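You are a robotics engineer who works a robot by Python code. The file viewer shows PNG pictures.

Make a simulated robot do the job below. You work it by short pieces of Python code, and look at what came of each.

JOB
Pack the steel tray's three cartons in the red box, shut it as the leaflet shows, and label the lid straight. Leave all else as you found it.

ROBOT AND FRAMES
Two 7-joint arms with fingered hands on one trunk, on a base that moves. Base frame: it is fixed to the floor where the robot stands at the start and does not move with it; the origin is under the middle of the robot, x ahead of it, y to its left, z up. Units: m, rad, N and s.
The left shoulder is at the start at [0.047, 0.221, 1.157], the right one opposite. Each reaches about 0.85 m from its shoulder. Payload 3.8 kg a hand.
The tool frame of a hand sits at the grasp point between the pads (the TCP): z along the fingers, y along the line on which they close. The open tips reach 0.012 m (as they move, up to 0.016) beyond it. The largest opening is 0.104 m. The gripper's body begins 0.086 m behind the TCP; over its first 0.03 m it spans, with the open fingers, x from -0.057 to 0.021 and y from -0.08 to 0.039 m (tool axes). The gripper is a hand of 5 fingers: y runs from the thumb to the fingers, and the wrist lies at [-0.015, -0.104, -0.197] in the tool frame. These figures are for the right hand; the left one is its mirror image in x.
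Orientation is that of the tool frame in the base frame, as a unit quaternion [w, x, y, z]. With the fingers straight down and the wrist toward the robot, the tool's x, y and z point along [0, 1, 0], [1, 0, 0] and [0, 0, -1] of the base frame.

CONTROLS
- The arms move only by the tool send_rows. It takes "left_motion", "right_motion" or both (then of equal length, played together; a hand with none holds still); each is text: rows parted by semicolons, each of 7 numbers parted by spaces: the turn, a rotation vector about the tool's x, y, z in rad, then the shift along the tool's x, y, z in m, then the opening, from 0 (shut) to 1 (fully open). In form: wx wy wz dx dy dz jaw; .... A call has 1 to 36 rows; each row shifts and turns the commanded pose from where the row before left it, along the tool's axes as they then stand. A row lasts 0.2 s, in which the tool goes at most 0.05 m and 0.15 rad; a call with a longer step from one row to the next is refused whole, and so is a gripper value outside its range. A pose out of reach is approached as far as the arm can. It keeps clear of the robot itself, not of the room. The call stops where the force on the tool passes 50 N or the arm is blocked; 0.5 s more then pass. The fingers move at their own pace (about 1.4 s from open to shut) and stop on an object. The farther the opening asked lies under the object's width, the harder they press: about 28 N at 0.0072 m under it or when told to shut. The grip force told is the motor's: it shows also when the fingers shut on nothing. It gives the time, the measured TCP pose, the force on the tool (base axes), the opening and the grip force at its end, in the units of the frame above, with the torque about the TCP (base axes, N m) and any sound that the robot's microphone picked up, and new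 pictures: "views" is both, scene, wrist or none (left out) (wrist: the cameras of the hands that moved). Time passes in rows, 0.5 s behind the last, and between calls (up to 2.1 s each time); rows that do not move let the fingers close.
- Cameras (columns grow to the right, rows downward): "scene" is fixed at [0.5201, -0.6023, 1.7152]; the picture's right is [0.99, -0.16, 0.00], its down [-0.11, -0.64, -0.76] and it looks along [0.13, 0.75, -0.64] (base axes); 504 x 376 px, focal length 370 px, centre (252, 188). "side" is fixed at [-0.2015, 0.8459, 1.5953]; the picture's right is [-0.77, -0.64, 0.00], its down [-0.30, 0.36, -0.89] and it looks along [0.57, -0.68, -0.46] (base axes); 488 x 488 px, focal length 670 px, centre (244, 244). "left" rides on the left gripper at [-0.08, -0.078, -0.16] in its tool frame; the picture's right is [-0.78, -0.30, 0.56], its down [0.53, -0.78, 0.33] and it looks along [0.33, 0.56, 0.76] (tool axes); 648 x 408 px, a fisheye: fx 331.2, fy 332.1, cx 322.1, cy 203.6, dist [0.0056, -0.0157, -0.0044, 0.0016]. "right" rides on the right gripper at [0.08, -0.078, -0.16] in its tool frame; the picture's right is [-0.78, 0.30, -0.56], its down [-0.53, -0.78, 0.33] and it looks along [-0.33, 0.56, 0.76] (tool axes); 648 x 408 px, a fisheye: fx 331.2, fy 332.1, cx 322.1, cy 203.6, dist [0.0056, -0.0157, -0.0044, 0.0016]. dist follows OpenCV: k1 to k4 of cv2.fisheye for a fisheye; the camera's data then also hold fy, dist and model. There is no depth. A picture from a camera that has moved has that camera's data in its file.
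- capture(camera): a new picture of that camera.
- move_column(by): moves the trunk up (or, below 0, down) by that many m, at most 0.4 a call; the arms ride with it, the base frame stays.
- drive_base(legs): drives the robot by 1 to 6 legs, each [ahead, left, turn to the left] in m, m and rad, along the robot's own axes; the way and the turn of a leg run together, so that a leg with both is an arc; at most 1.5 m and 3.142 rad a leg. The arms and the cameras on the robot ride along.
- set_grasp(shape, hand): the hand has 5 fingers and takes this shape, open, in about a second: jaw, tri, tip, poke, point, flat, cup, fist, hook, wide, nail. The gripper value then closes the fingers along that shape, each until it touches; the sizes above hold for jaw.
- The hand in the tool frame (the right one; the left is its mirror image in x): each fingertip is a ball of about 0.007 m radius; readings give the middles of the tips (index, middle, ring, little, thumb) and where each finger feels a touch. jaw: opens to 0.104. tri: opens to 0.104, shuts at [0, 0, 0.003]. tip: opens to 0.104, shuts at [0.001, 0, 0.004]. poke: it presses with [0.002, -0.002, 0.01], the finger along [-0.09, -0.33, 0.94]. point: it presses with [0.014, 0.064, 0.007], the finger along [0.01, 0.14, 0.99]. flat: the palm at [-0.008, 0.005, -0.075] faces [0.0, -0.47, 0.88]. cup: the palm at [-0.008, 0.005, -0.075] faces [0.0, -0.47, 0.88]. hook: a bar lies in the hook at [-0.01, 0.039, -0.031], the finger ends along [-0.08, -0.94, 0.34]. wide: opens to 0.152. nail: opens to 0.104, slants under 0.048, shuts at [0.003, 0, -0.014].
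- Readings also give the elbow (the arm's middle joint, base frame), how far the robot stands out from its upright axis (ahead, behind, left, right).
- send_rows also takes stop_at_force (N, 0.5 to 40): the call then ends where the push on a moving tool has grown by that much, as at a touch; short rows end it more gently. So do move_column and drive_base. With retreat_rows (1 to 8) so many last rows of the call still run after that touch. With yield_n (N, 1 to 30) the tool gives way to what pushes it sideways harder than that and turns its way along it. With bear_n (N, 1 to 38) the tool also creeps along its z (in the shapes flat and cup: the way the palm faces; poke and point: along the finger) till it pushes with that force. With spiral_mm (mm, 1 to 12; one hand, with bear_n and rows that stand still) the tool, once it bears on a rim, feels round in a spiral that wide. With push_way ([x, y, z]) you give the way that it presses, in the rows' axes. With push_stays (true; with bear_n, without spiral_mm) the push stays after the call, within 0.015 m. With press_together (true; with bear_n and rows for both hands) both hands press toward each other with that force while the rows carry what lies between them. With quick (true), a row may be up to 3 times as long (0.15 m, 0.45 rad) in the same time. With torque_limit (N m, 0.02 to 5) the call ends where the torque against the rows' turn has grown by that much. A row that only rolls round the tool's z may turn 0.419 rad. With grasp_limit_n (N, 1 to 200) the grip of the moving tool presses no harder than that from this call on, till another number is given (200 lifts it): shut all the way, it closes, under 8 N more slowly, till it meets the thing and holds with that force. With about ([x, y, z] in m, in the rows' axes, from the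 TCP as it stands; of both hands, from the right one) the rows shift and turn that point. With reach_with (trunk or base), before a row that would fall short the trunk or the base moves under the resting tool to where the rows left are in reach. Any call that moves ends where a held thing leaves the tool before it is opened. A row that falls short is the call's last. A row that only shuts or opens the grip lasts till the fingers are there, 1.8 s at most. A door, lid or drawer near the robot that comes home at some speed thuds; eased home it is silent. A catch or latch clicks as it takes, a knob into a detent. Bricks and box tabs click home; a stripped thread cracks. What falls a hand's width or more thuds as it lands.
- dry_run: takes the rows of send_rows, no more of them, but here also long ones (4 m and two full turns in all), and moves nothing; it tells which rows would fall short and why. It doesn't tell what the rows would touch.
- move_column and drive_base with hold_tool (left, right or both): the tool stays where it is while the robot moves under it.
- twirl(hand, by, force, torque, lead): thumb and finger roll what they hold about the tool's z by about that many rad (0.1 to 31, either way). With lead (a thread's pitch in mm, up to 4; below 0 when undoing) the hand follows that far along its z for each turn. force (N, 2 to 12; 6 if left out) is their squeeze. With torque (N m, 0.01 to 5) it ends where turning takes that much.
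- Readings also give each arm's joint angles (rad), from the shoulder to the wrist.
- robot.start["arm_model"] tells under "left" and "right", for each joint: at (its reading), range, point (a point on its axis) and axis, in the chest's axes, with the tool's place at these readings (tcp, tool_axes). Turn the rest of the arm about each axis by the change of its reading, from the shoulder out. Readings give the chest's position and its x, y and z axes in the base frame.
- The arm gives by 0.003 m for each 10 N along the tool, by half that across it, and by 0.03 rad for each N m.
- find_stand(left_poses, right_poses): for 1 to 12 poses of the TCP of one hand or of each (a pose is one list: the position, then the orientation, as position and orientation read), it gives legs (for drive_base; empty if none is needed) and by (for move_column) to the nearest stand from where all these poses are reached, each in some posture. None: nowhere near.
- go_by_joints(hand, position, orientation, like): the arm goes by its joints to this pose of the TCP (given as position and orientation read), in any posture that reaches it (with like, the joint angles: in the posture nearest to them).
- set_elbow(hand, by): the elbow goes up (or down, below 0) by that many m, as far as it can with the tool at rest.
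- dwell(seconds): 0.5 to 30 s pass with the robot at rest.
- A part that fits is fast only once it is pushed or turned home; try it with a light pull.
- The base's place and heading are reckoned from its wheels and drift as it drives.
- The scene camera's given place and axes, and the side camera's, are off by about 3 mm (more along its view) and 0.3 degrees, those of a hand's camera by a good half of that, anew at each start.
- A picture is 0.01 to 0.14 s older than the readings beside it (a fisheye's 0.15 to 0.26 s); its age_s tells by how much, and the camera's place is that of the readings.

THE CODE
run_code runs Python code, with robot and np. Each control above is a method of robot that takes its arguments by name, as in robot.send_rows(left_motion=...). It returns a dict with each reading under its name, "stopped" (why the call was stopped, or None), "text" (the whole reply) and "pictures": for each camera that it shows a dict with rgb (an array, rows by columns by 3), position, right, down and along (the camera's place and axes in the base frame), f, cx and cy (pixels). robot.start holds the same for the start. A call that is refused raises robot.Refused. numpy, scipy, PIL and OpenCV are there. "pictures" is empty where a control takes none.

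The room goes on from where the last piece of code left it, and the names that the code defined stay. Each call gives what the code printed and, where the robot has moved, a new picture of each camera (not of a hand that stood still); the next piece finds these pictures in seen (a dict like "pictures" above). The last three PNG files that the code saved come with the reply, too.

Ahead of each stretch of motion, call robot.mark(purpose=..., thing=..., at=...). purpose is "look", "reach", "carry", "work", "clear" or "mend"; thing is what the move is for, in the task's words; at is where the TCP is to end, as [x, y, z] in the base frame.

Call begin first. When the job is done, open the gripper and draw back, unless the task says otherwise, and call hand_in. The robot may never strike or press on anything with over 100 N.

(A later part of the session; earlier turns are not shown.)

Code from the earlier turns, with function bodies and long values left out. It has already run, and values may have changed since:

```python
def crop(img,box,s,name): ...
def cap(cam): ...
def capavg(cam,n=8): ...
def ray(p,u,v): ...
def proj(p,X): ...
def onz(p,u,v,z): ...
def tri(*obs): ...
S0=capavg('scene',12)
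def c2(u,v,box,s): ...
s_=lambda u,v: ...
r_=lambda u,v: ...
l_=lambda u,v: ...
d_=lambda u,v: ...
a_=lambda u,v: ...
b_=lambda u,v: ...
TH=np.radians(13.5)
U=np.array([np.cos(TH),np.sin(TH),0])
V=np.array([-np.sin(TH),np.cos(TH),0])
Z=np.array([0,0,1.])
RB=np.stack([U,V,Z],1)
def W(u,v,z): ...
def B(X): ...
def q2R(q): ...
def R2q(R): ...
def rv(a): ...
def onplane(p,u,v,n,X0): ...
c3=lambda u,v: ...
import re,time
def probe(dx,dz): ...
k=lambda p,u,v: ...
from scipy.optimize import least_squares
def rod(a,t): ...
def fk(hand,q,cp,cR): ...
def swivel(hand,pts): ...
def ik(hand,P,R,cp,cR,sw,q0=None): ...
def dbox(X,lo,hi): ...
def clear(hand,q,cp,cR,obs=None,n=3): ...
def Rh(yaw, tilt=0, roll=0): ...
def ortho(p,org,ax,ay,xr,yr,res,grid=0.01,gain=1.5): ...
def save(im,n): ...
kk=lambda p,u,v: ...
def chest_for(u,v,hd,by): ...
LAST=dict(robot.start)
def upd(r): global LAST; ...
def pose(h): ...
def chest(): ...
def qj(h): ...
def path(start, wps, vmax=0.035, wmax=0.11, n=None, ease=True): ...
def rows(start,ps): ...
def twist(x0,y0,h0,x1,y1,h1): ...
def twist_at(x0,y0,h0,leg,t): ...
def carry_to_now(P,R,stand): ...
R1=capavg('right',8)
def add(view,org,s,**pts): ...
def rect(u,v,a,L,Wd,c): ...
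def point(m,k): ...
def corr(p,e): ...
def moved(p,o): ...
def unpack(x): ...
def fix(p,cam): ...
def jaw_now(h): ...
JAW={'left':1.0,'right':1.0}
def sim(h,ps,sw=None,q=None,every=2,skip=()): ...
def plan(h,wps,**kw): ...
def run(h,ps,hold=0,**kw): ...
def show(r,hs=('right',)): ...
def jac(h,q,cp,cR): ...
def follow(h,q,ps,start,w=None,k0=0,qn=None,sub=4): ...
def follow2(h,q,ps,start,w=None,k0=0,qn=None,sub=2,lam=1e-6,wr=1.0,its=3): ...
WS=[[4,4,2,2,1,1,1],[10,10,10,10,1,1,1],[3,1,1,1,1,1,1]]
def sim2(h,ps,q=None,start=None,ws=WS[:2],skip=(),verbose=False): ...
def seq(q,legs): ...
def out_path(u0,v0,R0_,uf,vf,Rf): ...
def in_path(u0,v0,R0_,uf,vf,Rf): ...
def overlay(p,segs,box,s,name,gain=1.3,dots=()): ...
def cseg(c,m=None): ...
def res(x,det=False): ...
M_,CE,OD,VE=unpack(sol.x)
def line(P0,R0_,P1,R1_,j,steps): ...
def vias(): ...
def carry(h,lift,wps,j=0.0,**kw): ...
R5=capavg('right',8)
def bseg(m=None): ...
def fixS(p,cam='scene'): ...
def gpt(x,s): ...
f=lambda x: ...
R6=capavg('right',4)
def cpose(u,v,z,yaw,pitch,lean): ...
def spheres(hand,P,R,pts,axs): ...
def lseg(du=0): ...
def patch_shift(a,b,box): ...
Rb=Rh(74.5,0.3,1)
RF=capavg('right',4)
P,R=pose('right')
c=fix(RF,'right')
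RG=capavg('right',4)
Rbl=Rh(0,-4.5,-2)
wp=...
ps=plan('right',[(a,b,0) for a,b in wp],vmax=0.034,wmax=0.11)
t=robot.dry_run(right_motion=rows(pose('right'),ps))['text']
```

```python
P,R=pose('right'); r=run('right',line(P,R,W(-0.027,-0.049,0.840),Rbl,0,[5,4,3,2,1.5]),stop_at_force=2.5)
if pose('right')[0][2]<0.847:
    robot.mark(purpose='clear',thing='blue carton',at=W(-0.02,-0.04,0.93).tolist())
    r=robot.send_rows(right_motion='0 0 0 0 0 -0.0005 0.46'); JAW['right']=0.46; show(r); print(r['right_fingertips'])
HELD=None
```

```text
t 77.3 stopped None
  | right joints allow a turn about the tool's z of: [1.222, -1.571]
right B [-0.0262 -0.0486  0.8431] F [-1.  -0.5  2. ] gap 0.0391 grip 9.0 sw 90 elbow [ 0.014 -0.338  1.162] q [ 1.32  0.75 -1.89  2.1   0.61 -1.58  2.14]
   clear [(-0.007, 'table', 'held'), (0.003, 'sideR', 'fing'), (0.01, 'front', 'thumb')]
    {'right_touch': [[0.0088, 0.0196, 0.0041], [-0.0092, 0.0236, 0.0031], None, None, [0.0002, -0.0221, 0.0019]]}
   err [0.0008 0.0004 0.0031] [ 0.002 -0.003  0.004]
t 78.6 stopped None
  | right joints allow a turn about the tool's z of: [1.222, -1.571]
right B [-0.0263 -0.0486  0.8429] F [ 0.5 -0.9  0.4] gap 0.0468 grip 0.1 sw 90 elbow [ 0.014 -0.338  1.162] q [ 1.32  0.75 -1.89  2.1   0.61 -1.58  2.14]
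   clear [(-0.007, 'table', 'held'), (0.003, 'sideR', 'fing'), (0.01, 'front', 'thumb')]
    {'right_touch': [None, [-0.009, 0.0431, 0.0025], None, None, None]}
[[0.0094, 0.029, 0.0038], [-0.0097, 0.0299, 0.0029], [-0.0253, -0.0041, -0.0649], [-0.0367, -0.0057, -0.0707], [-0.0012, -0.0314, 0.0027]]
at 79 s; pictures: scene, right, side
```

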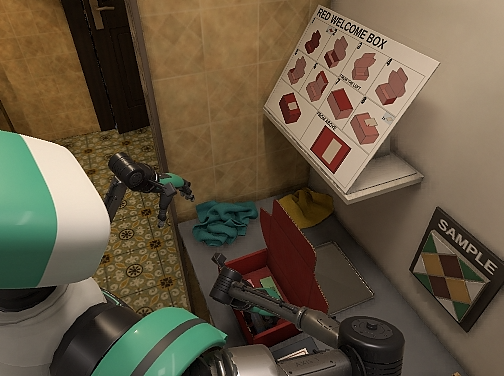

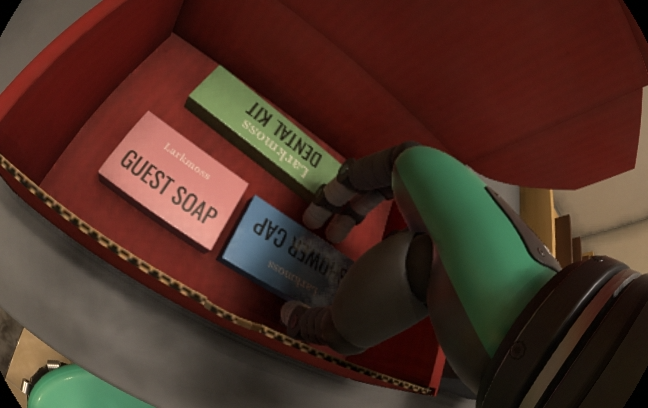

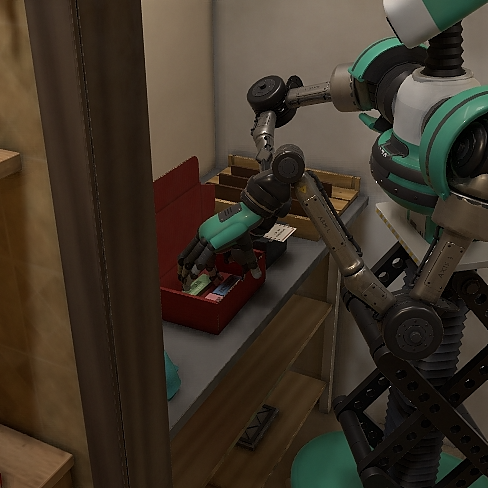

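```python
save(np.hstack([ortho(fix(R6,'right'),W(0,0,0),-V,-U,(-1.0,0.8),(-0.1,1.5),0.0025,grid=0.1,gain=1.8),ortho(fixS(S0),W(0,0,0),-V,-U,(-1.0,0.8),(-0.1,1.5),0.0025,grid=0.1,gain=1.8)]),'a.png')
c=moved(fix(R1,'right'),OD); save(np.hstack([ortho(cc,W(0.0715,0,0),-V,-Z,(-0.19,0.19),(-1.13,-0.87),0.0005,gain=2.2) for cc in (fixS(S0),c)]),'b.png')
save(ortho(fix(R5,'right'),W(0.0715,0,0),-V,-Z,(-0.19,0.19),(-1.13,-0.87),0.0003,gain=2.2),'c.png')
```

```text
at 79 s; pictures: a.png, b.png, c.png
```

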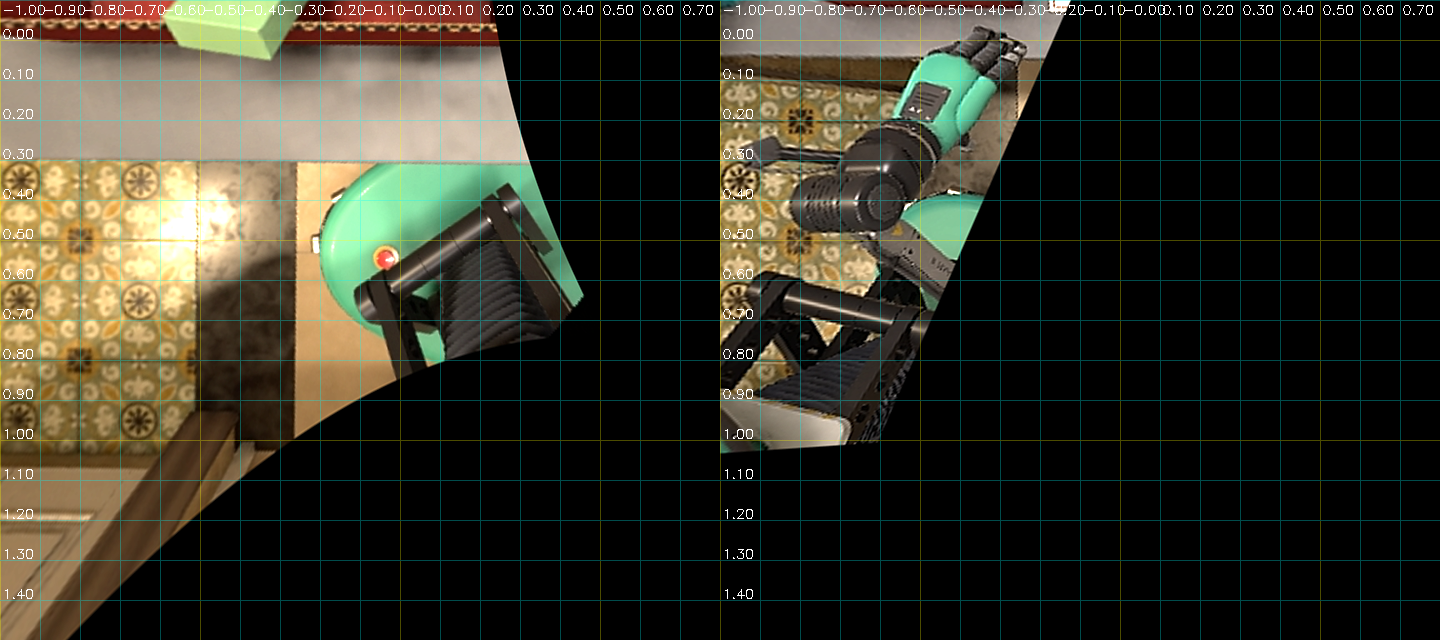

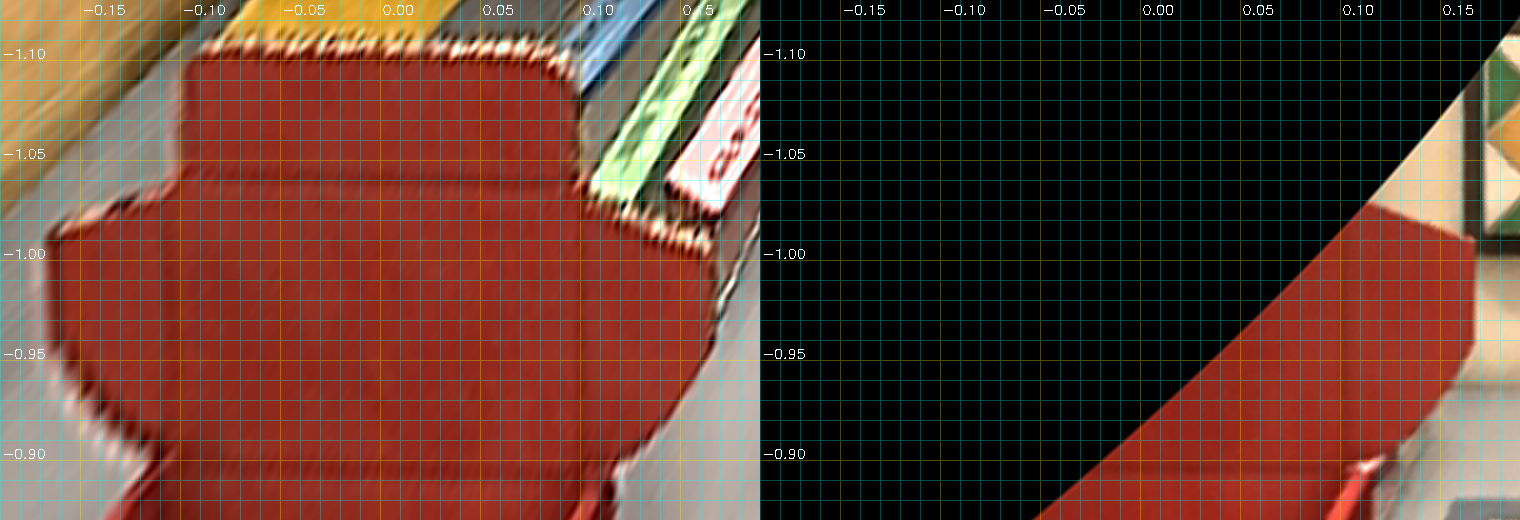

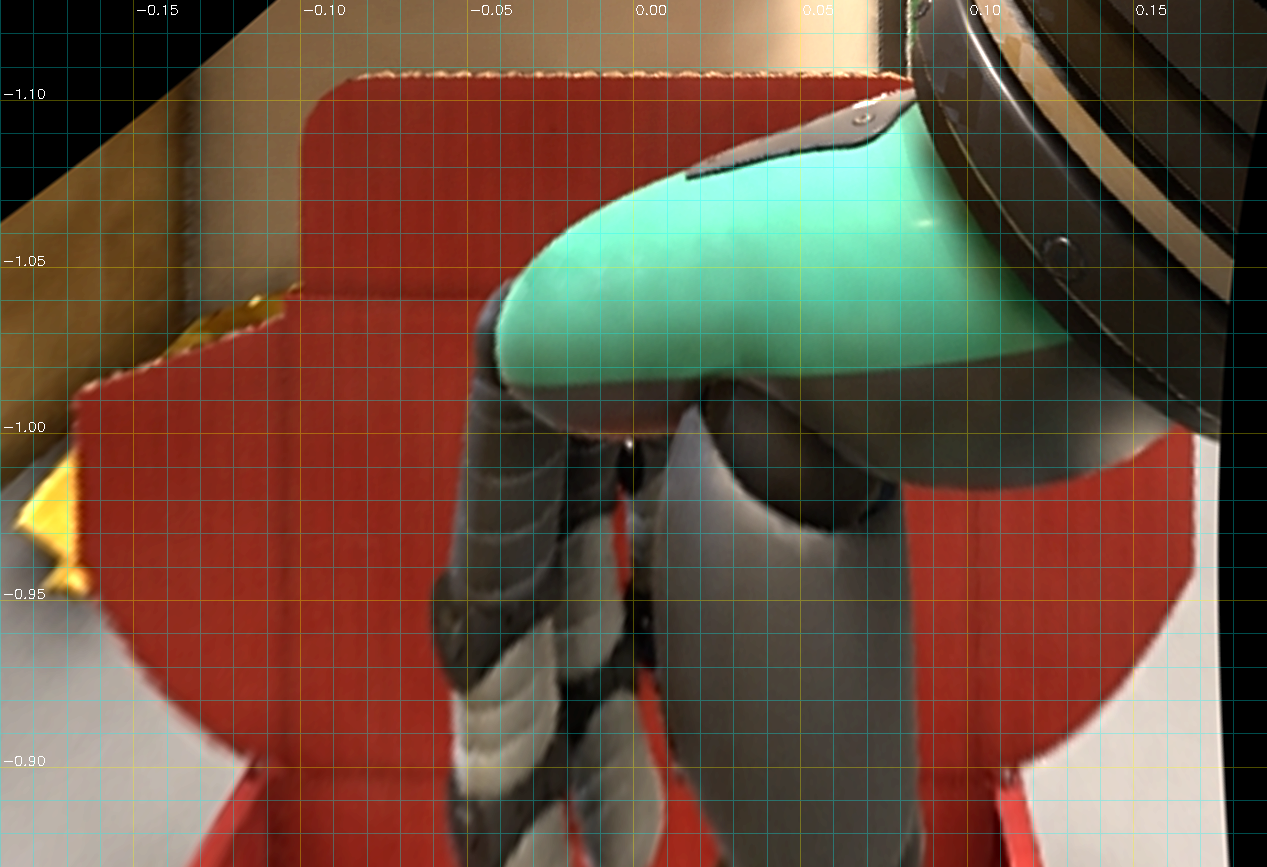

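```python
def chest_for(u,v,hd,by):
    Rz=rv([0,0,TH+np.radians(hd)]); cR=Rz@rv([0,np.radians(7.5-55*by),0]); return W(u,v,0)+Rz@np.array([0.011-0.27*by,0,1.1627+by]),cR
FN=np.array([0,0.88,0.47]); FN/=np.linalg.norm(FN); PN=np.array([0,-FN[2],FN[1]])
def Rflat(f,n):
    # finger direction f and palm normal n in the box frame
    f=RB@np.array(f,float); f/=np.linalg.norm(f); n=RB@np.array(n,float); n-=f*(f@n); n/=np.linalg.norm(n)
    A=np.stack([np.cross(f,n),f,n],1); T=np.stack([np.cross(FN,PN),FN,PN],1); return A@T.T
def Rside(s,inw,down):
    # s=-1 right hand, +1 left hand
    a,b=np.radians(inw),np.radians(down); return Rflat([np.cos(a)*np.cos(b),-s*np.sin(a)*np.cos(b),-np.sin(b)],[-np.sin(a),-s*np.cos(a),0])
FT=np.array([0,0.105,-0.02])
def attip(X,R,t=FT): return X-R@t,R
tests={'tuck0':('right',attip(W(0.09,0,1.11),Rh(0,8))),'tuck1':('right',attip(W(0.02,0,0.985),Rh(0,8))),
'sideR0':('right',attip(W(0.09,-0.175,1.0),Rside(-1,15,20))),'sideR1':('right',attip(W(0.025,-0.075,1.0),Rside(-1,30,20))),'sideR2':('right',attip(W(-0.02,-0.11,0.94),Rside(-1,20,30))),
'sideL0':('left',attip(W(0.09,0.175,1.0),Rside(1,15,20))),'sideL1':('left',attip(W(0.025,0.075,1.0),Rside(1,30,20))),
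'label':('right',(W(-0.085,-0.218,0.897),Rh(0,65))),'label2':('right',(W(-0.055,-0.02,0.92),Rh(0,55)))}
for stand in [(-0.58,-0.02,0,0.08),(-0.58,-0.02,0,0.0)]:
    cp,cR=chest_for(*stand); print(stand)
    for nm,(h,(P,R)) in tests.items():
        o=[]
        for sw in (20,45,70):
            q,ep,er,es=ik(h,P,R,cp,cR,np.radians(sw),[0.5,0.4,-0.3,1.7,0.3,-1,0.3]); c=[x for x in clear(h,q,cp,cR,n=6) if x[2] not in('fing','thumb','palm')][:1]; o.append((q.round(1).tolist(),round(ep+er,3),c))
        print(' ',nm,re.sub(r'np.float64|[\(\)\']','',str(o)))
```

```text
(-0.58, -0.02, 0, 0.08)
  tuck0 [[0.8, -0.1, -0.6, 1.6, -0.1, -1.7, 0.6], 0.0, [], [1.1, 0.2, -0.9, 1.6, 0.3, -1.7, 0.9], 0.0, [], [1.4, 0.3, -1.2, 1.6, 0.6, -1.5, 1.2], 0.0, []]
  tuck1 [[0.5, 0.1, -0.7, 1.8, -0.2, -1.6, 0.7], 0.0, [], [0.8, 0.3, -1.0, 1.8, 0.1, -1.6, 1.1], 0.0, [], [1.2, 0.4, -1.4, 1.8, 0.4, -1.5, 1.4], 0.0, []]
  sideR0 [[0.3, 0.3, -0.1, 1.8, 1.1, -0.9, 1.0], 0.0, [], [0.4, 0.7, -0.4, 1.8, 1.2, -0.6, 1.2], 0.0, [], [0.7, 0.9, -0.8, 1.8, 1.4, -0.3, 1.4], 0.0, []]
  sideR1 [[0.2, 0.3, -0.2, 1.9, 1.2, -1.0, 0.9], 0.0, [], [0.4, 0.7, -0.5, 1.9, 1.4, -0.7, 1.1], 0.0, [], [0.7, 0.9, -0.9, 1.9, 1.6, -0.4, 1.1], 0.0, []]
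  sideR2 [[0.0, 0.3, -0.1, 2.1, 0.9, -1.0, 1.2], 0.0, [], [0.1, 0.7, -0.4, 2.1, 1.0, -0.7, 1.5], 0.0, [], [0.5, 1.0, -0.9, 2.1, 0.9, -0.4, 1.8], 0.0, []]
  sideL0 [[0.3, 0.3, 0.0, 1.7, 1.2, -1.0, 0.9], 0.0, [0.038, wallL, wrist], [0.3, 0.7, -0.3, 1.7, 1.4, -0.7, 1.1], 0.0, [0.037, wallL, wrist], [0.6, 1.0, -0.7, 1.7, 1.7, -0.4, 1.1], 0.0, [0.03, wallL, fore]]
  sideL1 [[0.2, 0.3, -0.1, 1.9, 1.3, -1.1, 0.9], 0.0, [0.085, wallL, wrist], [0.3, 0.7, -0.3, 1.9, 1.5, -0.8, 0.9], 0.0, [0.084, wallL, fore], [0.6, 1.0, -0.8, 1.9, 1.8, -0.4, 0.9], 0.0, [0.069, wallL, fore]]
  label [[-0.3, 0.3, -0.2, 1.8, -2.3, -0.5, 2.5], 0.0, [], [-0.1, 0.6, -0.6, 1.8, 1.4, 0.8, -0.9], 0.0, [], [0.2, 0.9, -1.0, 1.8, -1.5, -1.1, 2.2], 0.0, []]
  label2 [[0.2, 0.2, -0.9, 1.7, -1.3, -0.9, 1.5], 0.0, [], [0.5, 0.4, -1.3, 1.7, -1.1, -1.2, 1.7], 0.0, [], [0.9, 0.4, -1.7, 1.7, -0.8, -1.4, 1.8], 0.0, []]
(-0.58, -0.02, 0, 0.0)
  tuck0 [[1.1, -0.2, -0.5, 1.7, -0.1, -1.9, 0.5], 0.0, [0.174, disp, elbow], [1.3, 0.1, -0.8, 1.7, 0.3, -1.8, 0.9], 0.0, [0.173, rack, elbow], [1.6, 0.3, -1.1, 1.7, 0.7, -1.7, 1.1], 0.0, [0.192, rack, elbow]]
  tuck1 [[0.7, -0.0, -0.7, 2.0, -0.2, -1.8, 0.7], 0.0, [], [1.0, 0.3, -1.0, 2.0, 0.2, -1.8, 1.0], 0.0, [], [1.3, 0.4, -1.3, 2.0, 0.5, -1.7, 1.3], 0.0, []]
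  sideR0 [[0.4, 0.3, -0.0, 1.9, 1.0, -1.1, 1.2], 0.0, [], [0.5, 0.7, -0.3, 1.9, 1.2, -0.8, 1.4], 0.0, [], [0.8, 1.1, -0.7, 1.9, 1.3, -0.5, 1.7], 0.0, []]
  sideR1 [[0.4, 0.3, -0.1, 2.1, 1.1, -1.2, 1.2], 0.0, [], [0.5, 0.7, -0.4, 2.1, 1.3, -0.8, 1.3], 0.0, [], [0.8, 1.0, -0.8, 2.1, 1.5, -0.5, 1.4], 0.0, []]
  sideR2 [[0.2, 0.3, -0.1, 2.3, 0.9, -1.2, 1.4], 0.0, [], [0.3, 0.7, -0.3, 2.3, 1.0, -0.9, 1.7], 0.0, [], [0.6, 1.1, -0.7, 2.3, 1.0, -0.6, 2.0], 0.0, []]
  sideL0 [[0.4, 0.4, 0.1, 1.9, 1.1, -1.1, 1.2], 0.0, [0.036, wallL, wrist], [0.4, 0.8, -0.2, 1.9, 1.3, -0.8, 1.3], 0.0, [0.035, wallL, wrist], [0.7, 1.1, -0.6, 1.9, 1.5, -0.5, 1.4], 0.0, [0.025, wallL, fore]]
  sideL1 [[0.4, 0.3, -0.0, 2.1, 1.2, -1.2, 1.1], 0.0, [0.083, wallL, wrist], [0.4, 0.7, -0.2, 2.1, 1.4, -0.9, 1.2], 0.0, [0.078, wallL, fore], [0.7, 1.1, -0.7, 2.1, 1.7, -0.5, 1.2], 0.0, [0.062, wallL, fore]]
  label [[-0.3, 0.3, -0.2, 2.1, -1.8, -0.4, 2.0], 0.0, [], [-0.2, 0.7, -0.4, 2.1, -1.5, -0.7, 1.9], 0.0, [], [0.2, 1.0, -0.9, 2.1, -1.3, -1.1, 2.0], 0.0, [0.139, wallR, elbow]]
  label2 [[0.3, 0.3, -0.9, 2.0, -1.1, -1.0, 1.2], 0.0, [], [0.6, 0.5, -1.2, 2.0, -0.9, -1.3, 1.4], 0.0, [], [1.1, 0.5, -1.6, 2.0, -0.7, -1.5, 1.7], 0.0, []]
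at 79 s; pictures: none, as the robot has not moved
```

```python
P,R=pose('right')
ps=[(P+Z*0.012+U*0.001,R,0.46)]; ps+=path(ps[0],[(P+Z*0.04+U*0.004+V*0.003,R,0.46),(W(-0.02,-0.03,0.94),Rh(8,0,0),0.5),(W(-0.025,0.0,1.0),Rh(25,8,0),0.6)],vmax=0.036); sim2('right',ps)
t=robot.dry_run(right_motion=rows(pose('right'),ps))['text']; print(t)
robot.mark(purpose='clear',thing='blue carton',at=ps[-1][0].tolist())
r=run('right',ps)
SC=capavg('scene',4); RH_=capavg('right',6)
STAND2=(-0.585,-0.02,0,0.08); G=W(STAND2[0],STAND2[1],0); s0=LAST['robot x, y, heading']; leg=twist(*s0,G[0],G[1],TH); print(leg)
for t in np.linspace(0,1,6):
    x,y,h=twist_at(*s0,leg,t); b=B([x,y,0]); c=chest_for(b[0],b[1],np.degrees(h-TH),0.08)
    print(round(t,1),b.round(3),B(fk('right',qj('right'),*c)[0]).round(3),clear('right',qj('right'),*c,n=1),B(fk('left',qj('left'),*c)[0]).round(3),clear('left',qj('left'),*c,n=1))
robot.mark(purpose='reach',thing='front flap of the lid',at=W(0.0,0.0,1.11).tolist())
r=show(robot.drive_base(legs=[leg.tolist()]),('left','right')); print(r['robot x, y, heading'],G,TH)
```

```text
sim right sw 90 88 90 88 q2max 0.84 q4 2.13 2.38 q6 -1.68 miss 0.0 [(0.002, 'sideR', 'fing', 0), (0.012, 'front', 'thumb', 0), (0.021, 'flap', 'fing', 2)]
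  sim right sw 90 90 90 90 q2max 0.84 q4 2.13 2.38 q6 -1.67 miss 0.0 [(0.002, 'sideR', 'fing', 0), (0.012, 'front', 'thumb', 0), (0.021, 'flap', 'fing', 2)]
every row is in reach
right fingertips at the last pose, as now bent (base frame): [[0.634, -0.031, 0.999], [0.646, -0.044, 1.0], [0.622, -0.084, 1.063], [0.628, -0.094, 1.069], [0.593, -0.076, 0.992]]
t 80.6 stopped None
  | right joints allow a turn about the tool's z of: [1.222, -4.538]
right B [-0.0241  0.      0.9981] F [ 0.  -0.3  0.4] gap 0.0604 grip 0.0 sw 93 elbow [ 0.022 -0.348  1.234] q [ 1.62  0.82 -1.79  2.37  0.64 -1.58  1.79]
   clear [(0.031, 'flap2', 'fing'), (0.032, 'lid', 'fing'), (0.036, 'flap', 'fing')]
   err [ 0.0009  0.     -0.0019] [-0.006  0.001 -0.002]
[-0.1206  0.1725 -0.6074]
0.0 [-0.421 -0.147  0.   ] [-0.025  0.006  0.995] [(0.032, 'flap2', 'fing')] [-0.153  0.231  1.028] [(0.091, 'wallL', 'palm')]
0.2 [-0.459 -0.13   0.   ] [-0.048 -0.027  0.995] [(0.054, 'flap2', 'fing')] [-0.148  0.213  1.028] [(0.109, 'wallL', 'palm')]
0.4 [-0.496 -0.108  0.   ] [-0.074 -0.056  0.995] [(0.081, 'flap2', 'fing')] [-0.145  0.194  1.028] [(0.128, 'wallL', 'palm')]
0.6 [-0.529 -0.083  0.   ] [-0.105 -0.081  0.995] [(0.111, 'flap2', 'fing')] [-0.144  0.175  1.028] [(0.148, 'wallL', 'palm')]
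0.8 [-0.559 -0.053  0.   ] [-0.137 -0.103  0.995] [(0.125, 'disp', 'fing')] [-0.146  0.156  1.028] [(0.155, 'flap', 'fing')]
1.0 [-0.585 -0.02   0.   ] [-0.173 -0.121  0.995] [(0.133, 'disp', 'fing')] [-0.15   0.137  1.028] [(0.154, 'front', 'fing')]
t 82.7 stopped None
left B [-0.1474  0.1342  1.0334] F [ 0.5 -0.3 -0.8] gap 0.1037 grip 0.0 sw 12 elbow [-0.441  0.235  0.979] q [ 0.35  0.15 -0.22  2.31  0.07 -1.94  0.28]
   clear [(0.152, 'flap2', 'fing'), (0.154, 'lid', 'fing'), (0.156, 'flap', 'fing')]
right B [-0.1703 -0.1234  0.9987] F [-0.1  0.5 -0.5] gap 0.0604 grip 0.0 sw 93 elbow [-0.334 -0.438  1.236] q [ 1.62  0.82 -1.79  2.37  0.64 -1.58  1.8 ]
   clear [(0.134, 'disp', 'fing'), (0.135, 'front', 'fing'), (0.135, 'sideR', 'fing')]
[0.0833, -0.2103, 0.232] [ 0.0758 -0.207   0.    ] 0.23561944901923448
at 83 s; pictures: scene, right, left, side
```

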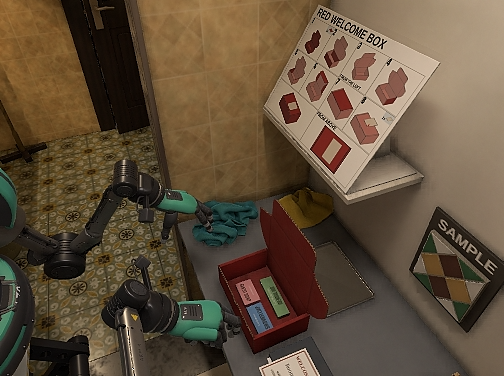

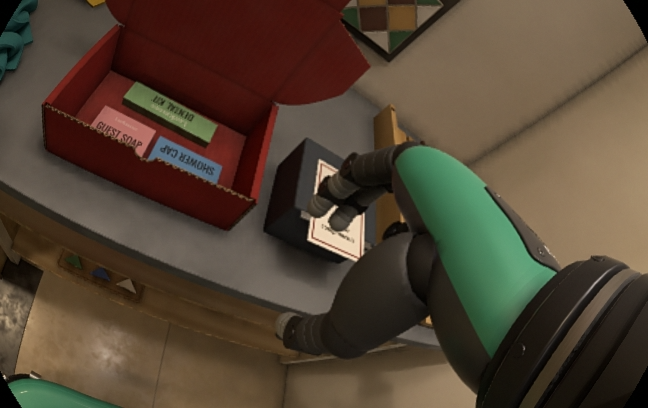

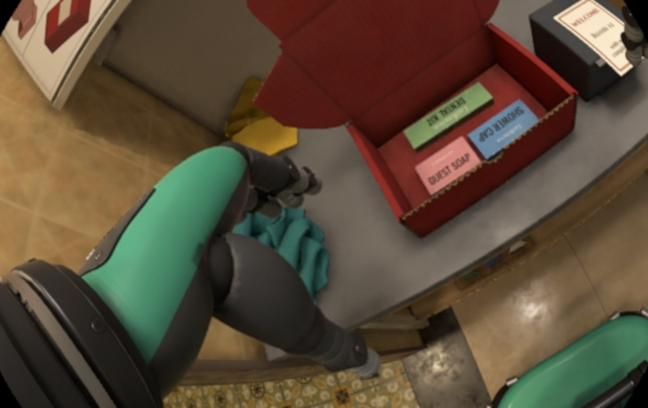

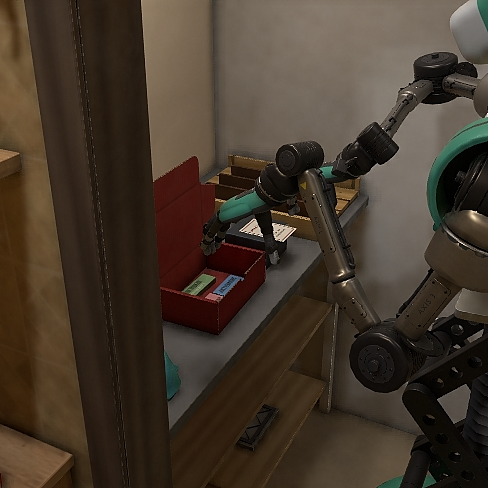

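```python
RI=capavg('right',8); LI=capavg('left',8); SI=capavg('scene',8); DI=capavg('side',6)
def lab_seg(m=None):
    m=m or M_; t=[point(m,'l'+k) for k in('FL','BL','BR','FR')]; return [(t[i],t[(i+1)%4]) for i in range(4)]
overlay(fix(RI,'right'),[],(30,0,390,280),4,'a.png',gain=1.5)
overlay(fix(LI,'left'),[],(240,0,648,250),3.7,'b.png',gain=1.5)
a=overlay(fixS(SI),[],(210,185,340,376),6,None,gain=1.6); b=overlay(fixS(DI,'side'),[],(150,150,300,341),6,None,gain=1.6); save(np.hstack([a,b]),'c.png')
```

```text
at 83 s; pictures: a.png, b.png, c.png
```

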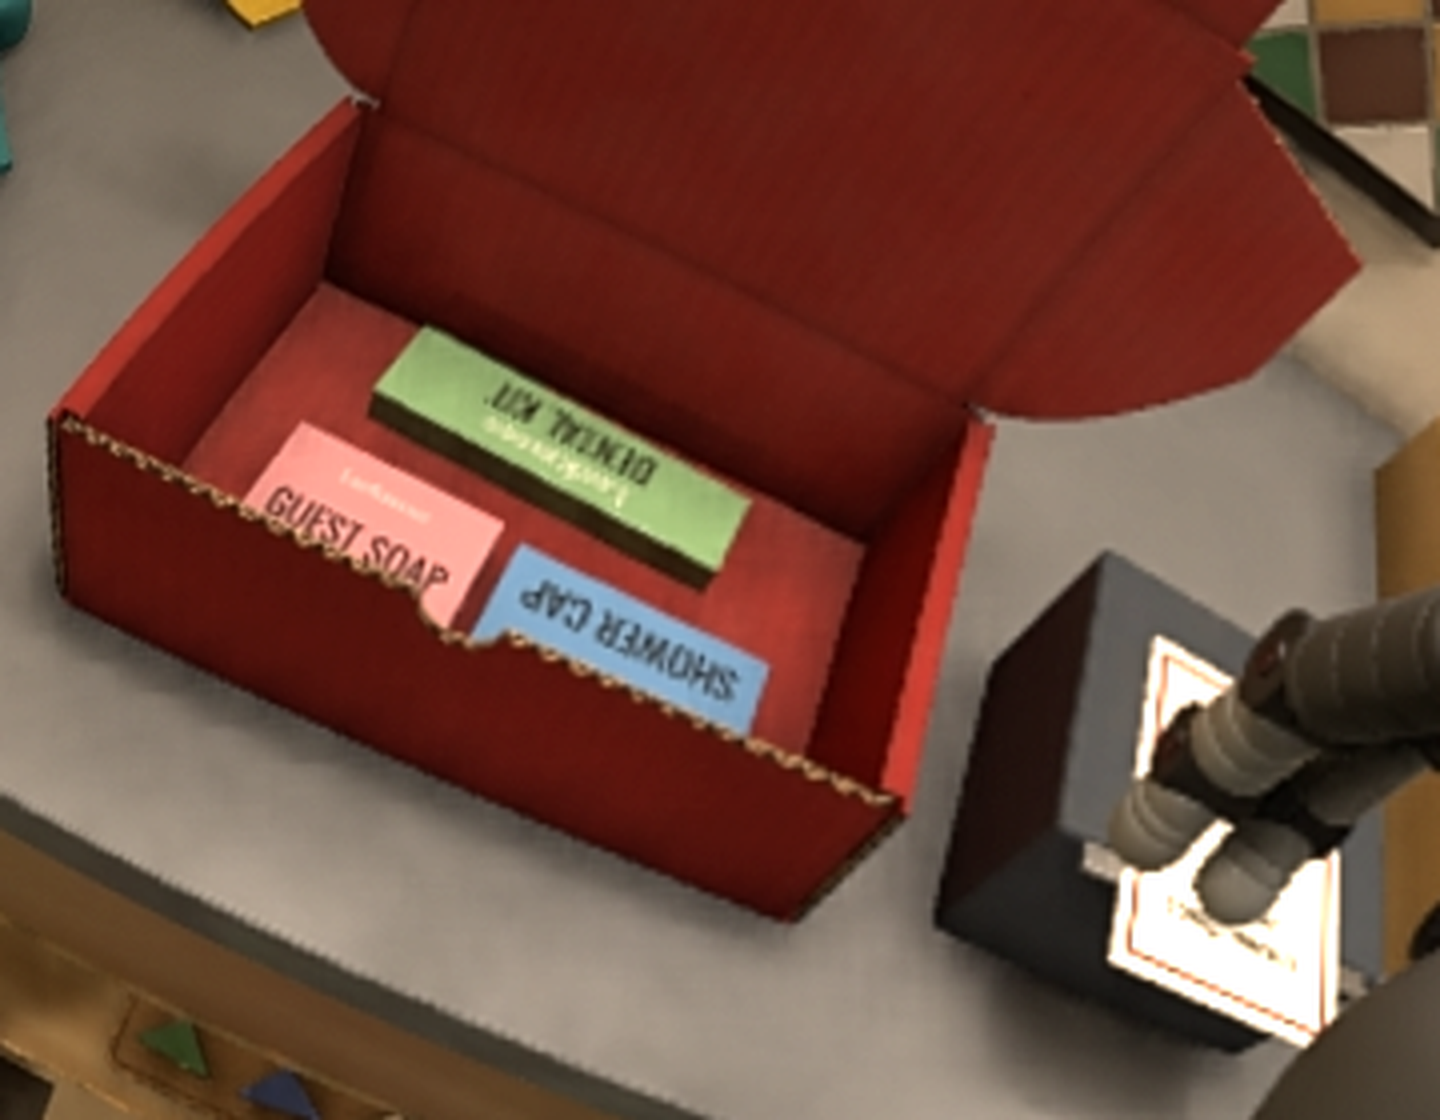

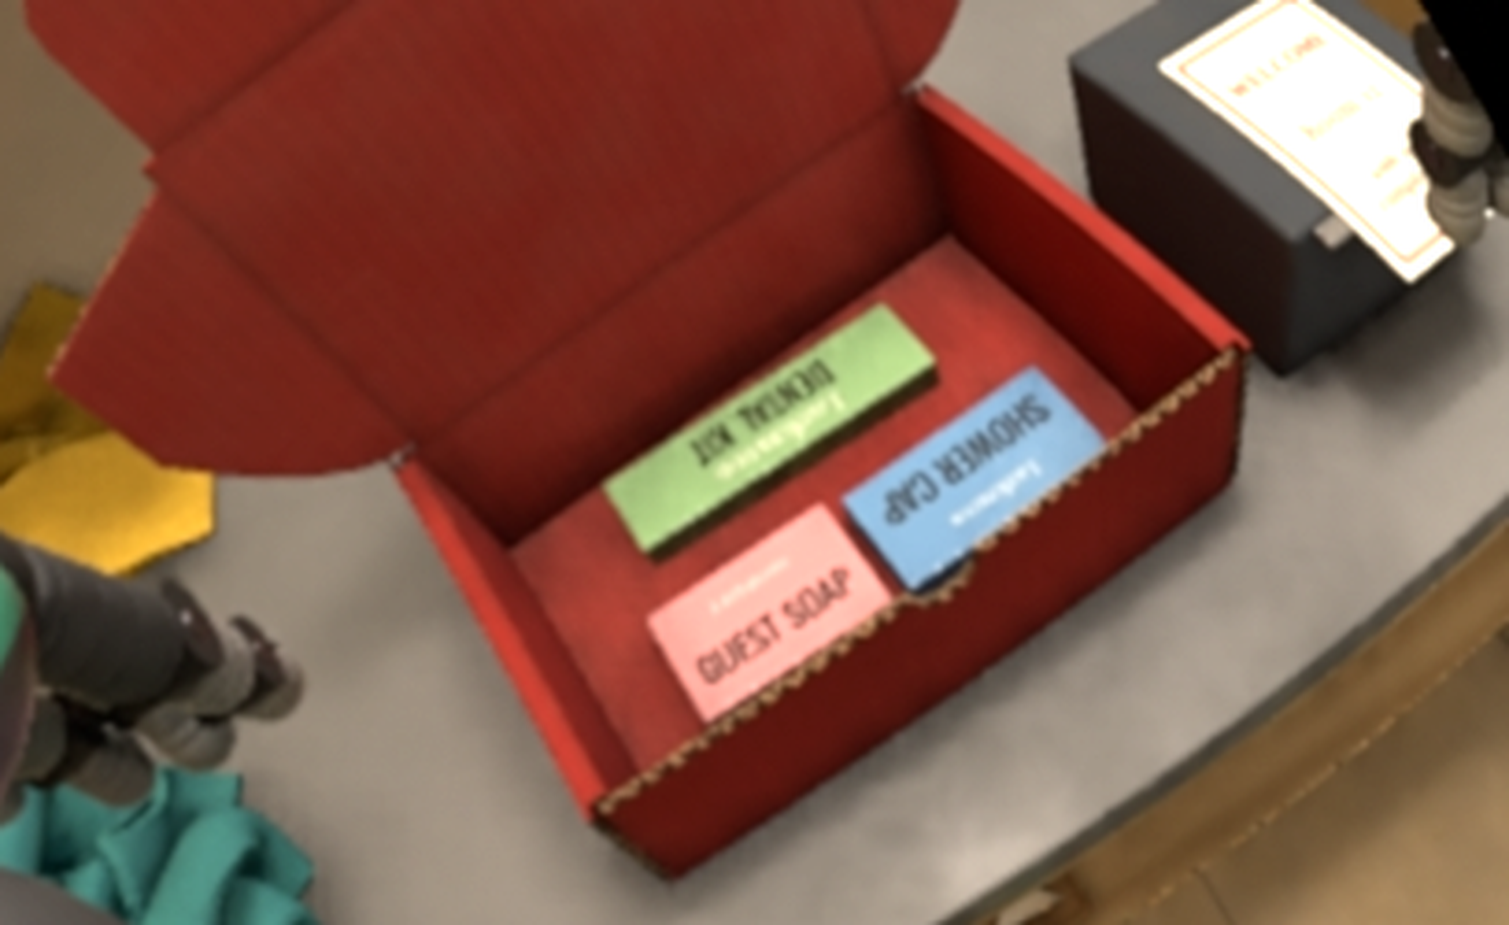

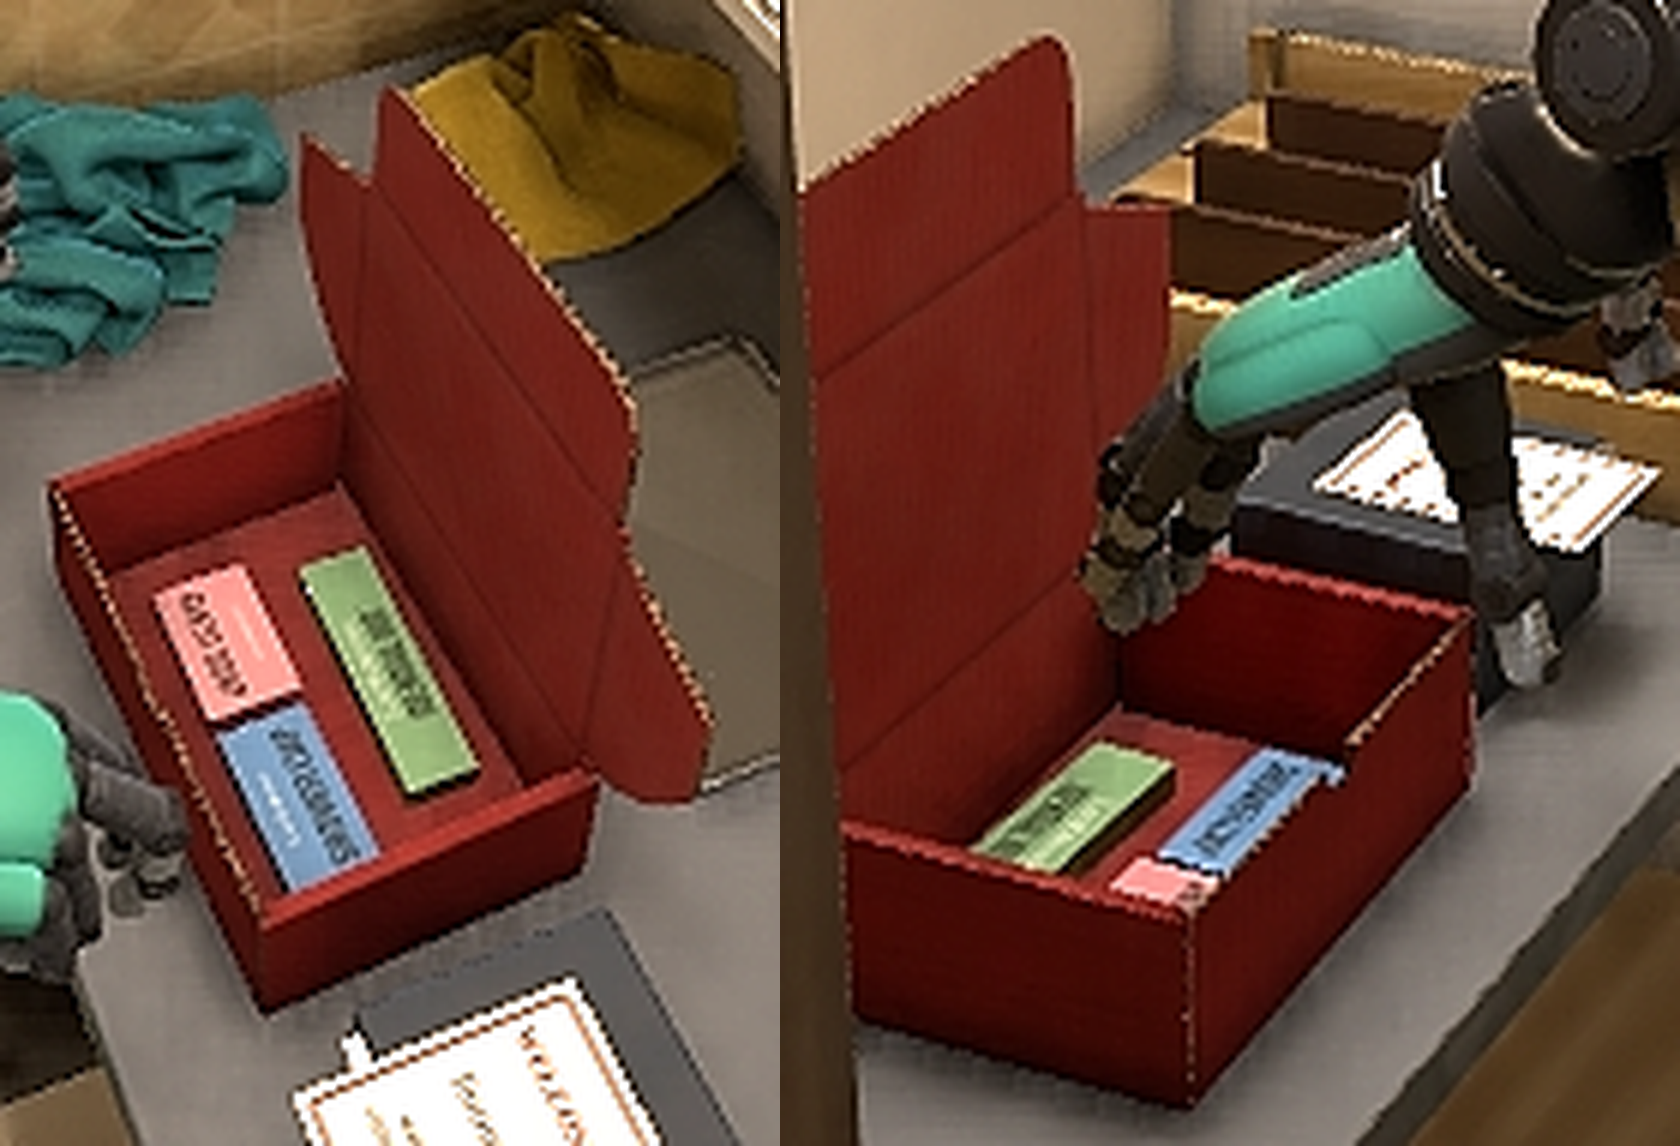

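```python
ob2=[]
def add2(c,kind,org,s,**pts):
    for k,uv in pts.items(): ob2.append((c,kind,k,np.array(c2(*uv,org,s))))
add2(fix(RI,'right'),'r',(30,0),4,FLt=(48,415),FLb=(62,598),FRt=(908,814),FRb=(793,922),BRt=(995,424),BLt=(345,97),flapR=(1364,265),lBL=(1156,635),lFL=(1109,960),lFR=(1318,1048))
add2(fix(LI,'left'),'l',(240,0),3.7,FLt=(588,825),FLb=(672,882),FRt=(1253,345),FRb=(1236,480),BRt=(925,84),BLt=(390,470),flapL=(47,380),lBL=(1157,65),lFL=(1412,283))
add2(fixS(SI),'f',(210,185),6,FLt=(47,486),FRt=(262,925),FRb=(265,1015),BRt=(598,778),BRb=(586,872),BLt=(340,377),flapL=(303,133),flapR=(712,725),lBL=(574,977),lFL=(292,1092))
add2(fixS(DI,'side'),'f',(150,150),6,FLt=(1190-780,920),FLb=(1193-780,1110),FRt=(1474-780,612),flapR=(1168-780,210),lBL=(1311-780,484),lFL=(1576-780,553),lFR=(1664-780,468))
def f(x,det=False):
    m=dict(M_); m.update(bu=x[0],bv=x[1],ba=x[2],lu=x[3],lv=x[4],la=x[5],zt=x[6],lz=x[7]); rr=[]
    for c,kind,k,uv in ob2:
        cc=moved(c,x[8:11]) if kind=='f' else corr(c,x[11:17] if kind=='r' else x[17:23])
        rr.append(proj(cc,point(m,k))-uv)
    if det: return m,rr
    return np.r_[np.ravel(rr)/0.5,x[11:23]/np.tile(np.r_[[.001]*3,[.003]*3],2),(x[6]-0.8235)/0.001]
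s=least_squares(f,np.r_[0,0,0,-0.04,-0.218,-0.02,0.8235,0.897,np.zeros(15)],loss='soft_l1',x_scale=0.01); M2,rr=f(s.x,True); OD2=s.x[8:11]; print(s.x.round(4)); print([(k,r.round(1).tolist()) for (c,kind,k,uv),r in zip(ob2,rr) if abs(r).max()>1])
def fixS2(p,cam='scene'): return moved(fixS(p,cam),OD2)
robot.mark(purpose='reach',thing='front flap of the lid',at=W(0.0,0.0,1.11).tolist())
r=show(robot.set_grasp(shape='flat',hand='right')); JAW['right']=1.0; print(r['right_fingertips'])
```

```text
[-0.0031  0.      0.0244 -0.034  -0.2188 -0.025   0.8232  0.896   0.005  -0.0003  0.0002  0.0011  0.0003 -0.0009  0.0004  0.0035 -0.0006 -0.0001 -0.
  0.002  -0.0004 -0.0015  0.    ]
[('lFR', [3.3, 2.5]), ('FLt', [0.3, -1.4]), ('FRt', [-1.3, -0.1]), ('flapL', [-0.4, 1.2]), ('BRb', [-1.0, -0.2]), ('flapL', [-1.3, 0.5]), ('flapR', [-1.3, -0.3])]
t 83.6 stopped None
right B [-0.1737 -0.1229  0.9986] F [ 0.5 -0.1 -0.5] gap 0.0962 grip 0.1 sw 93 elbow [-0.331 -0.44   1.234] q [ 1.62  0.82 -1.79  2.37  0.64 -1.58  1.8 ]
   clear [(0.137, 'disp', 'fing'), (0.138, 'front', 'fing'), (0.138, 'sideR', 'fing')]
[[0.012, 0.0943, -0.022], [-0.0101, 0.1023, -0.0159], [-0.0325, 0.0912, -0.0171], [-0.0568, 0.0667, -0.0279], [0.0471, 0.053, -0.0452]]
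at 84 s; pictures: scene, right, side
```

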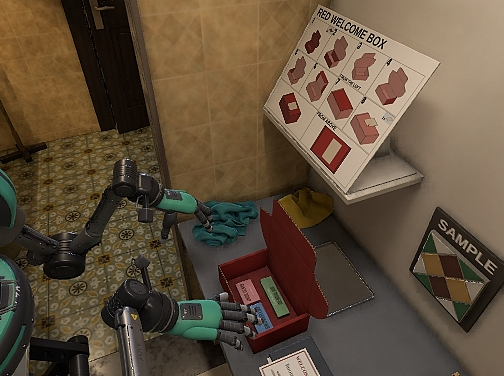

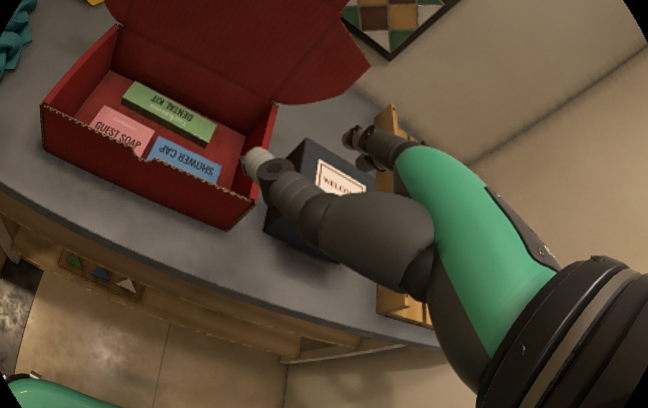

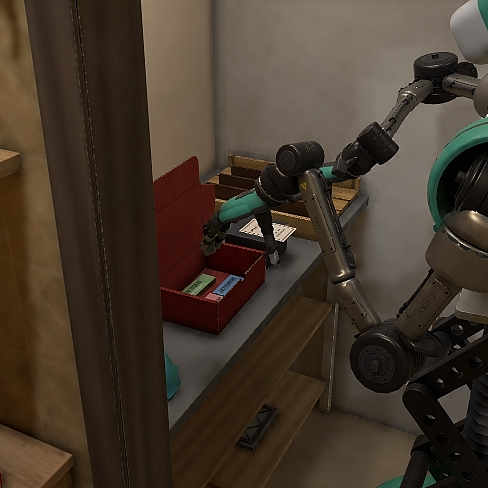

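```python
BX=np.array([M2['bu'],M2['bv'],M2['ba']])
def X(u,v,z): return W(BX[0],BX[1],0)+rv([0,0,TH+BX[2]])@np.array([u,v,z])
def XL(P): return rv([0,0,-TH-BX[2]])@(np.asarray(P)-W(BX[0],BX[1],0))
def RX(R): return rv([0,0,BX[2]])@R
def fn(f,n,x=0): return FN*f+PN*n+np.array([x,0,0])
def plan2(wl,wr,**kw):
    sl=pose('left')+(JAW['left'],); sr=pose('right')+(JAW['right'],)
    n=max(len(path(sl,wl,**kw)),len(path(sr,wr,**kw))); return path(sl,wl,n=n,**kw),path(sr,wr,n=n,**kw)
def run2(pl,pr,**kw):
    r=robot.send_rows(left_motion=rows(pose('left'),pl),right_motion=rows(pose('right'),pr),**kw); JAW['left']=pl[-1][2]; JAW['right']=pr[-1][2]; show(r,('left','right'))
    print('   err',[((pose(h)[0]-p[-1][0])@RB).round(4) for h,p in(('left',pl),('right',pr))]); return r
def dry2(pl,pr):
    t=robot.dry_run(left_motion=rows(pose('left'),pl),right_motion=rows(pose('right'),pr))['text']; print(t.split('\n')[0]); return t.startswith('every')
r=show(robot.set_grasp(shape='flat',hand='left'),('left',)); print(r['left_fingertips'])
CP=fn(0.055,-0.054,-0.01); Rt=RX(Rh(0,10))
MT=lambda s:fn(0.078,-0.063,0.0)
wl=[attip(X(0.03,0.2,1.0),RX(Rside(1,10,18)),MT(1))+(1,)]
wr=[attip(X(0.02,-0.04,1.12),RX(Rh(-3,10)),CP)+(1,),attip(X(0.075,-0.015,1.124),Rt,CP)+(1,)]
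pl,pr=plan2(wl,wr,vmax=0.03,wmax=0.12); print(len(pl)); sim2('left',pl); sim2('right',pr)
cp,cR=chest(); dmin=[]
for ql,qr in zip(follow2('left',qj('left'),pl,pose('left'),w=WS[0]),follow2('right',qj('right'),pr,pose('right'),w=WS[0])):
    A=spheres('left',*fk('left',ql,cp,cR))[0]; Bq=spheres('right',*fk('right',qr,cp,cR))[0]
    dmin.append((np.linalg.norm(A[:,None,:3]-Bq[None,:,:3],axis=2)-A[:,None,3]-Bq[None,:,3]).min())
print(np.round(dmin,3))
if dry2(pl,pr) and min(dmin)>0.02: r=run2(pl,pr)
```

```text
t 84.5 stopped None
left B [-0.1486  0.1358  1.0332] F [ 0.  -0.8  0.1] gap 0.0961 grip 0.1 sw 12 elbow [-0.441  0.235  0.979] q [ 0.35  0.15 -0.22  2.31  0.07 -1.94  0.28]
   clear [(0.154, 'flap2', 'fing'), (0.156, 'lid', 'fing'), (0.158, 'flap', 'fing')]
[[-0.0109, 0.0932, -0.021], [0.0106, 0.1014, -0.0149], [0.0329, 0.0961, -0.0218], [0.0529, 0.0707, -0.0309], [-0.0471, 0.0524, -0.0444]]
14
  sim left sw 10 -7 10 -7 q2max 0.14 q4 1.97 2.3 q6 -1.91 miss 0.0 [(0.042, 'wallL', 'wrist', 11), (0.085, 'flap', 'fing', 13), (0.096, 'cloth', 'fing', 13)]
  sim left sw 11 8 11 8 q2max 0.18 q4 1.97 2.3 q6 -1.91 miss 0.0 [(0.039, 'wallL', 'wrist', 12), (0.085, 'flap', 'fing', 13), (0.096, 'cloth', 'fing', 13)]
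  sim right sw 93 92 93 92 q2max 0.8 q4 1.6 2.36 q6 -1.59 miss 0.0 [(0.019, 'lid', 'fing', 13), (0.09, 'flap2', 'fing', 13), (0.104, 'flap', 'fing', 13)]
  sim right sw 93 93 95 95 q2max 0.8 q4 1.6 2.36 q6 -1.58 miss 0.0 [(0.019, 'lid', 'fing', 13), (0.09, 'flap2', 'fing', 13), (0.104, 'flap', 'fing', 13)]
[0.058 0.062 0.067 0.074 0.082 0.091 0.101 0.113 0.125 0.138 0.151 0.166 0.178 0.181]
every row is in reach
t 87.8 stopped None
  | left joints allow a turn about the tool's z of: [3.316, -2.443]
  | right joints allow a turn about the tool's z of: [1.571, -2.094]
left B [-0.061   0.1496  1.0236] F [-0.9  0.4  0.1] gap 0.0 grip 0.1 sw 13 elbow [-0.533  0.262  0.959] q [ 0.04  0.2   0.19  1.98  1.06 -0.99  0.92]
   clear [(0.039, 'wallL', 'wrist'), (0.084, 'flap', 'fing'), (0.097, 'cloth', 'fing')]
right B [ 0.0041 -0.0042  1.0916] F [-0.1 -1.1 -0.5] gap 0.0962 grip 0.1 sw 94 elbow [-0.271 -0.325  1.265] q [ 1.71  0.37 -1.61  1.59  0.87 -1.29  1.32]
   clear [(0.019, 'lid', 'fing'), (0.09, 'flap2', 'fing'), (0.104, 'flap', 'fing')]
   err [array([-0.0002,  0.0001, -0.0005]), array([0.0012, 0.0006, 0.0018])]
at 88 s; pictures: scene, right, left, side
```

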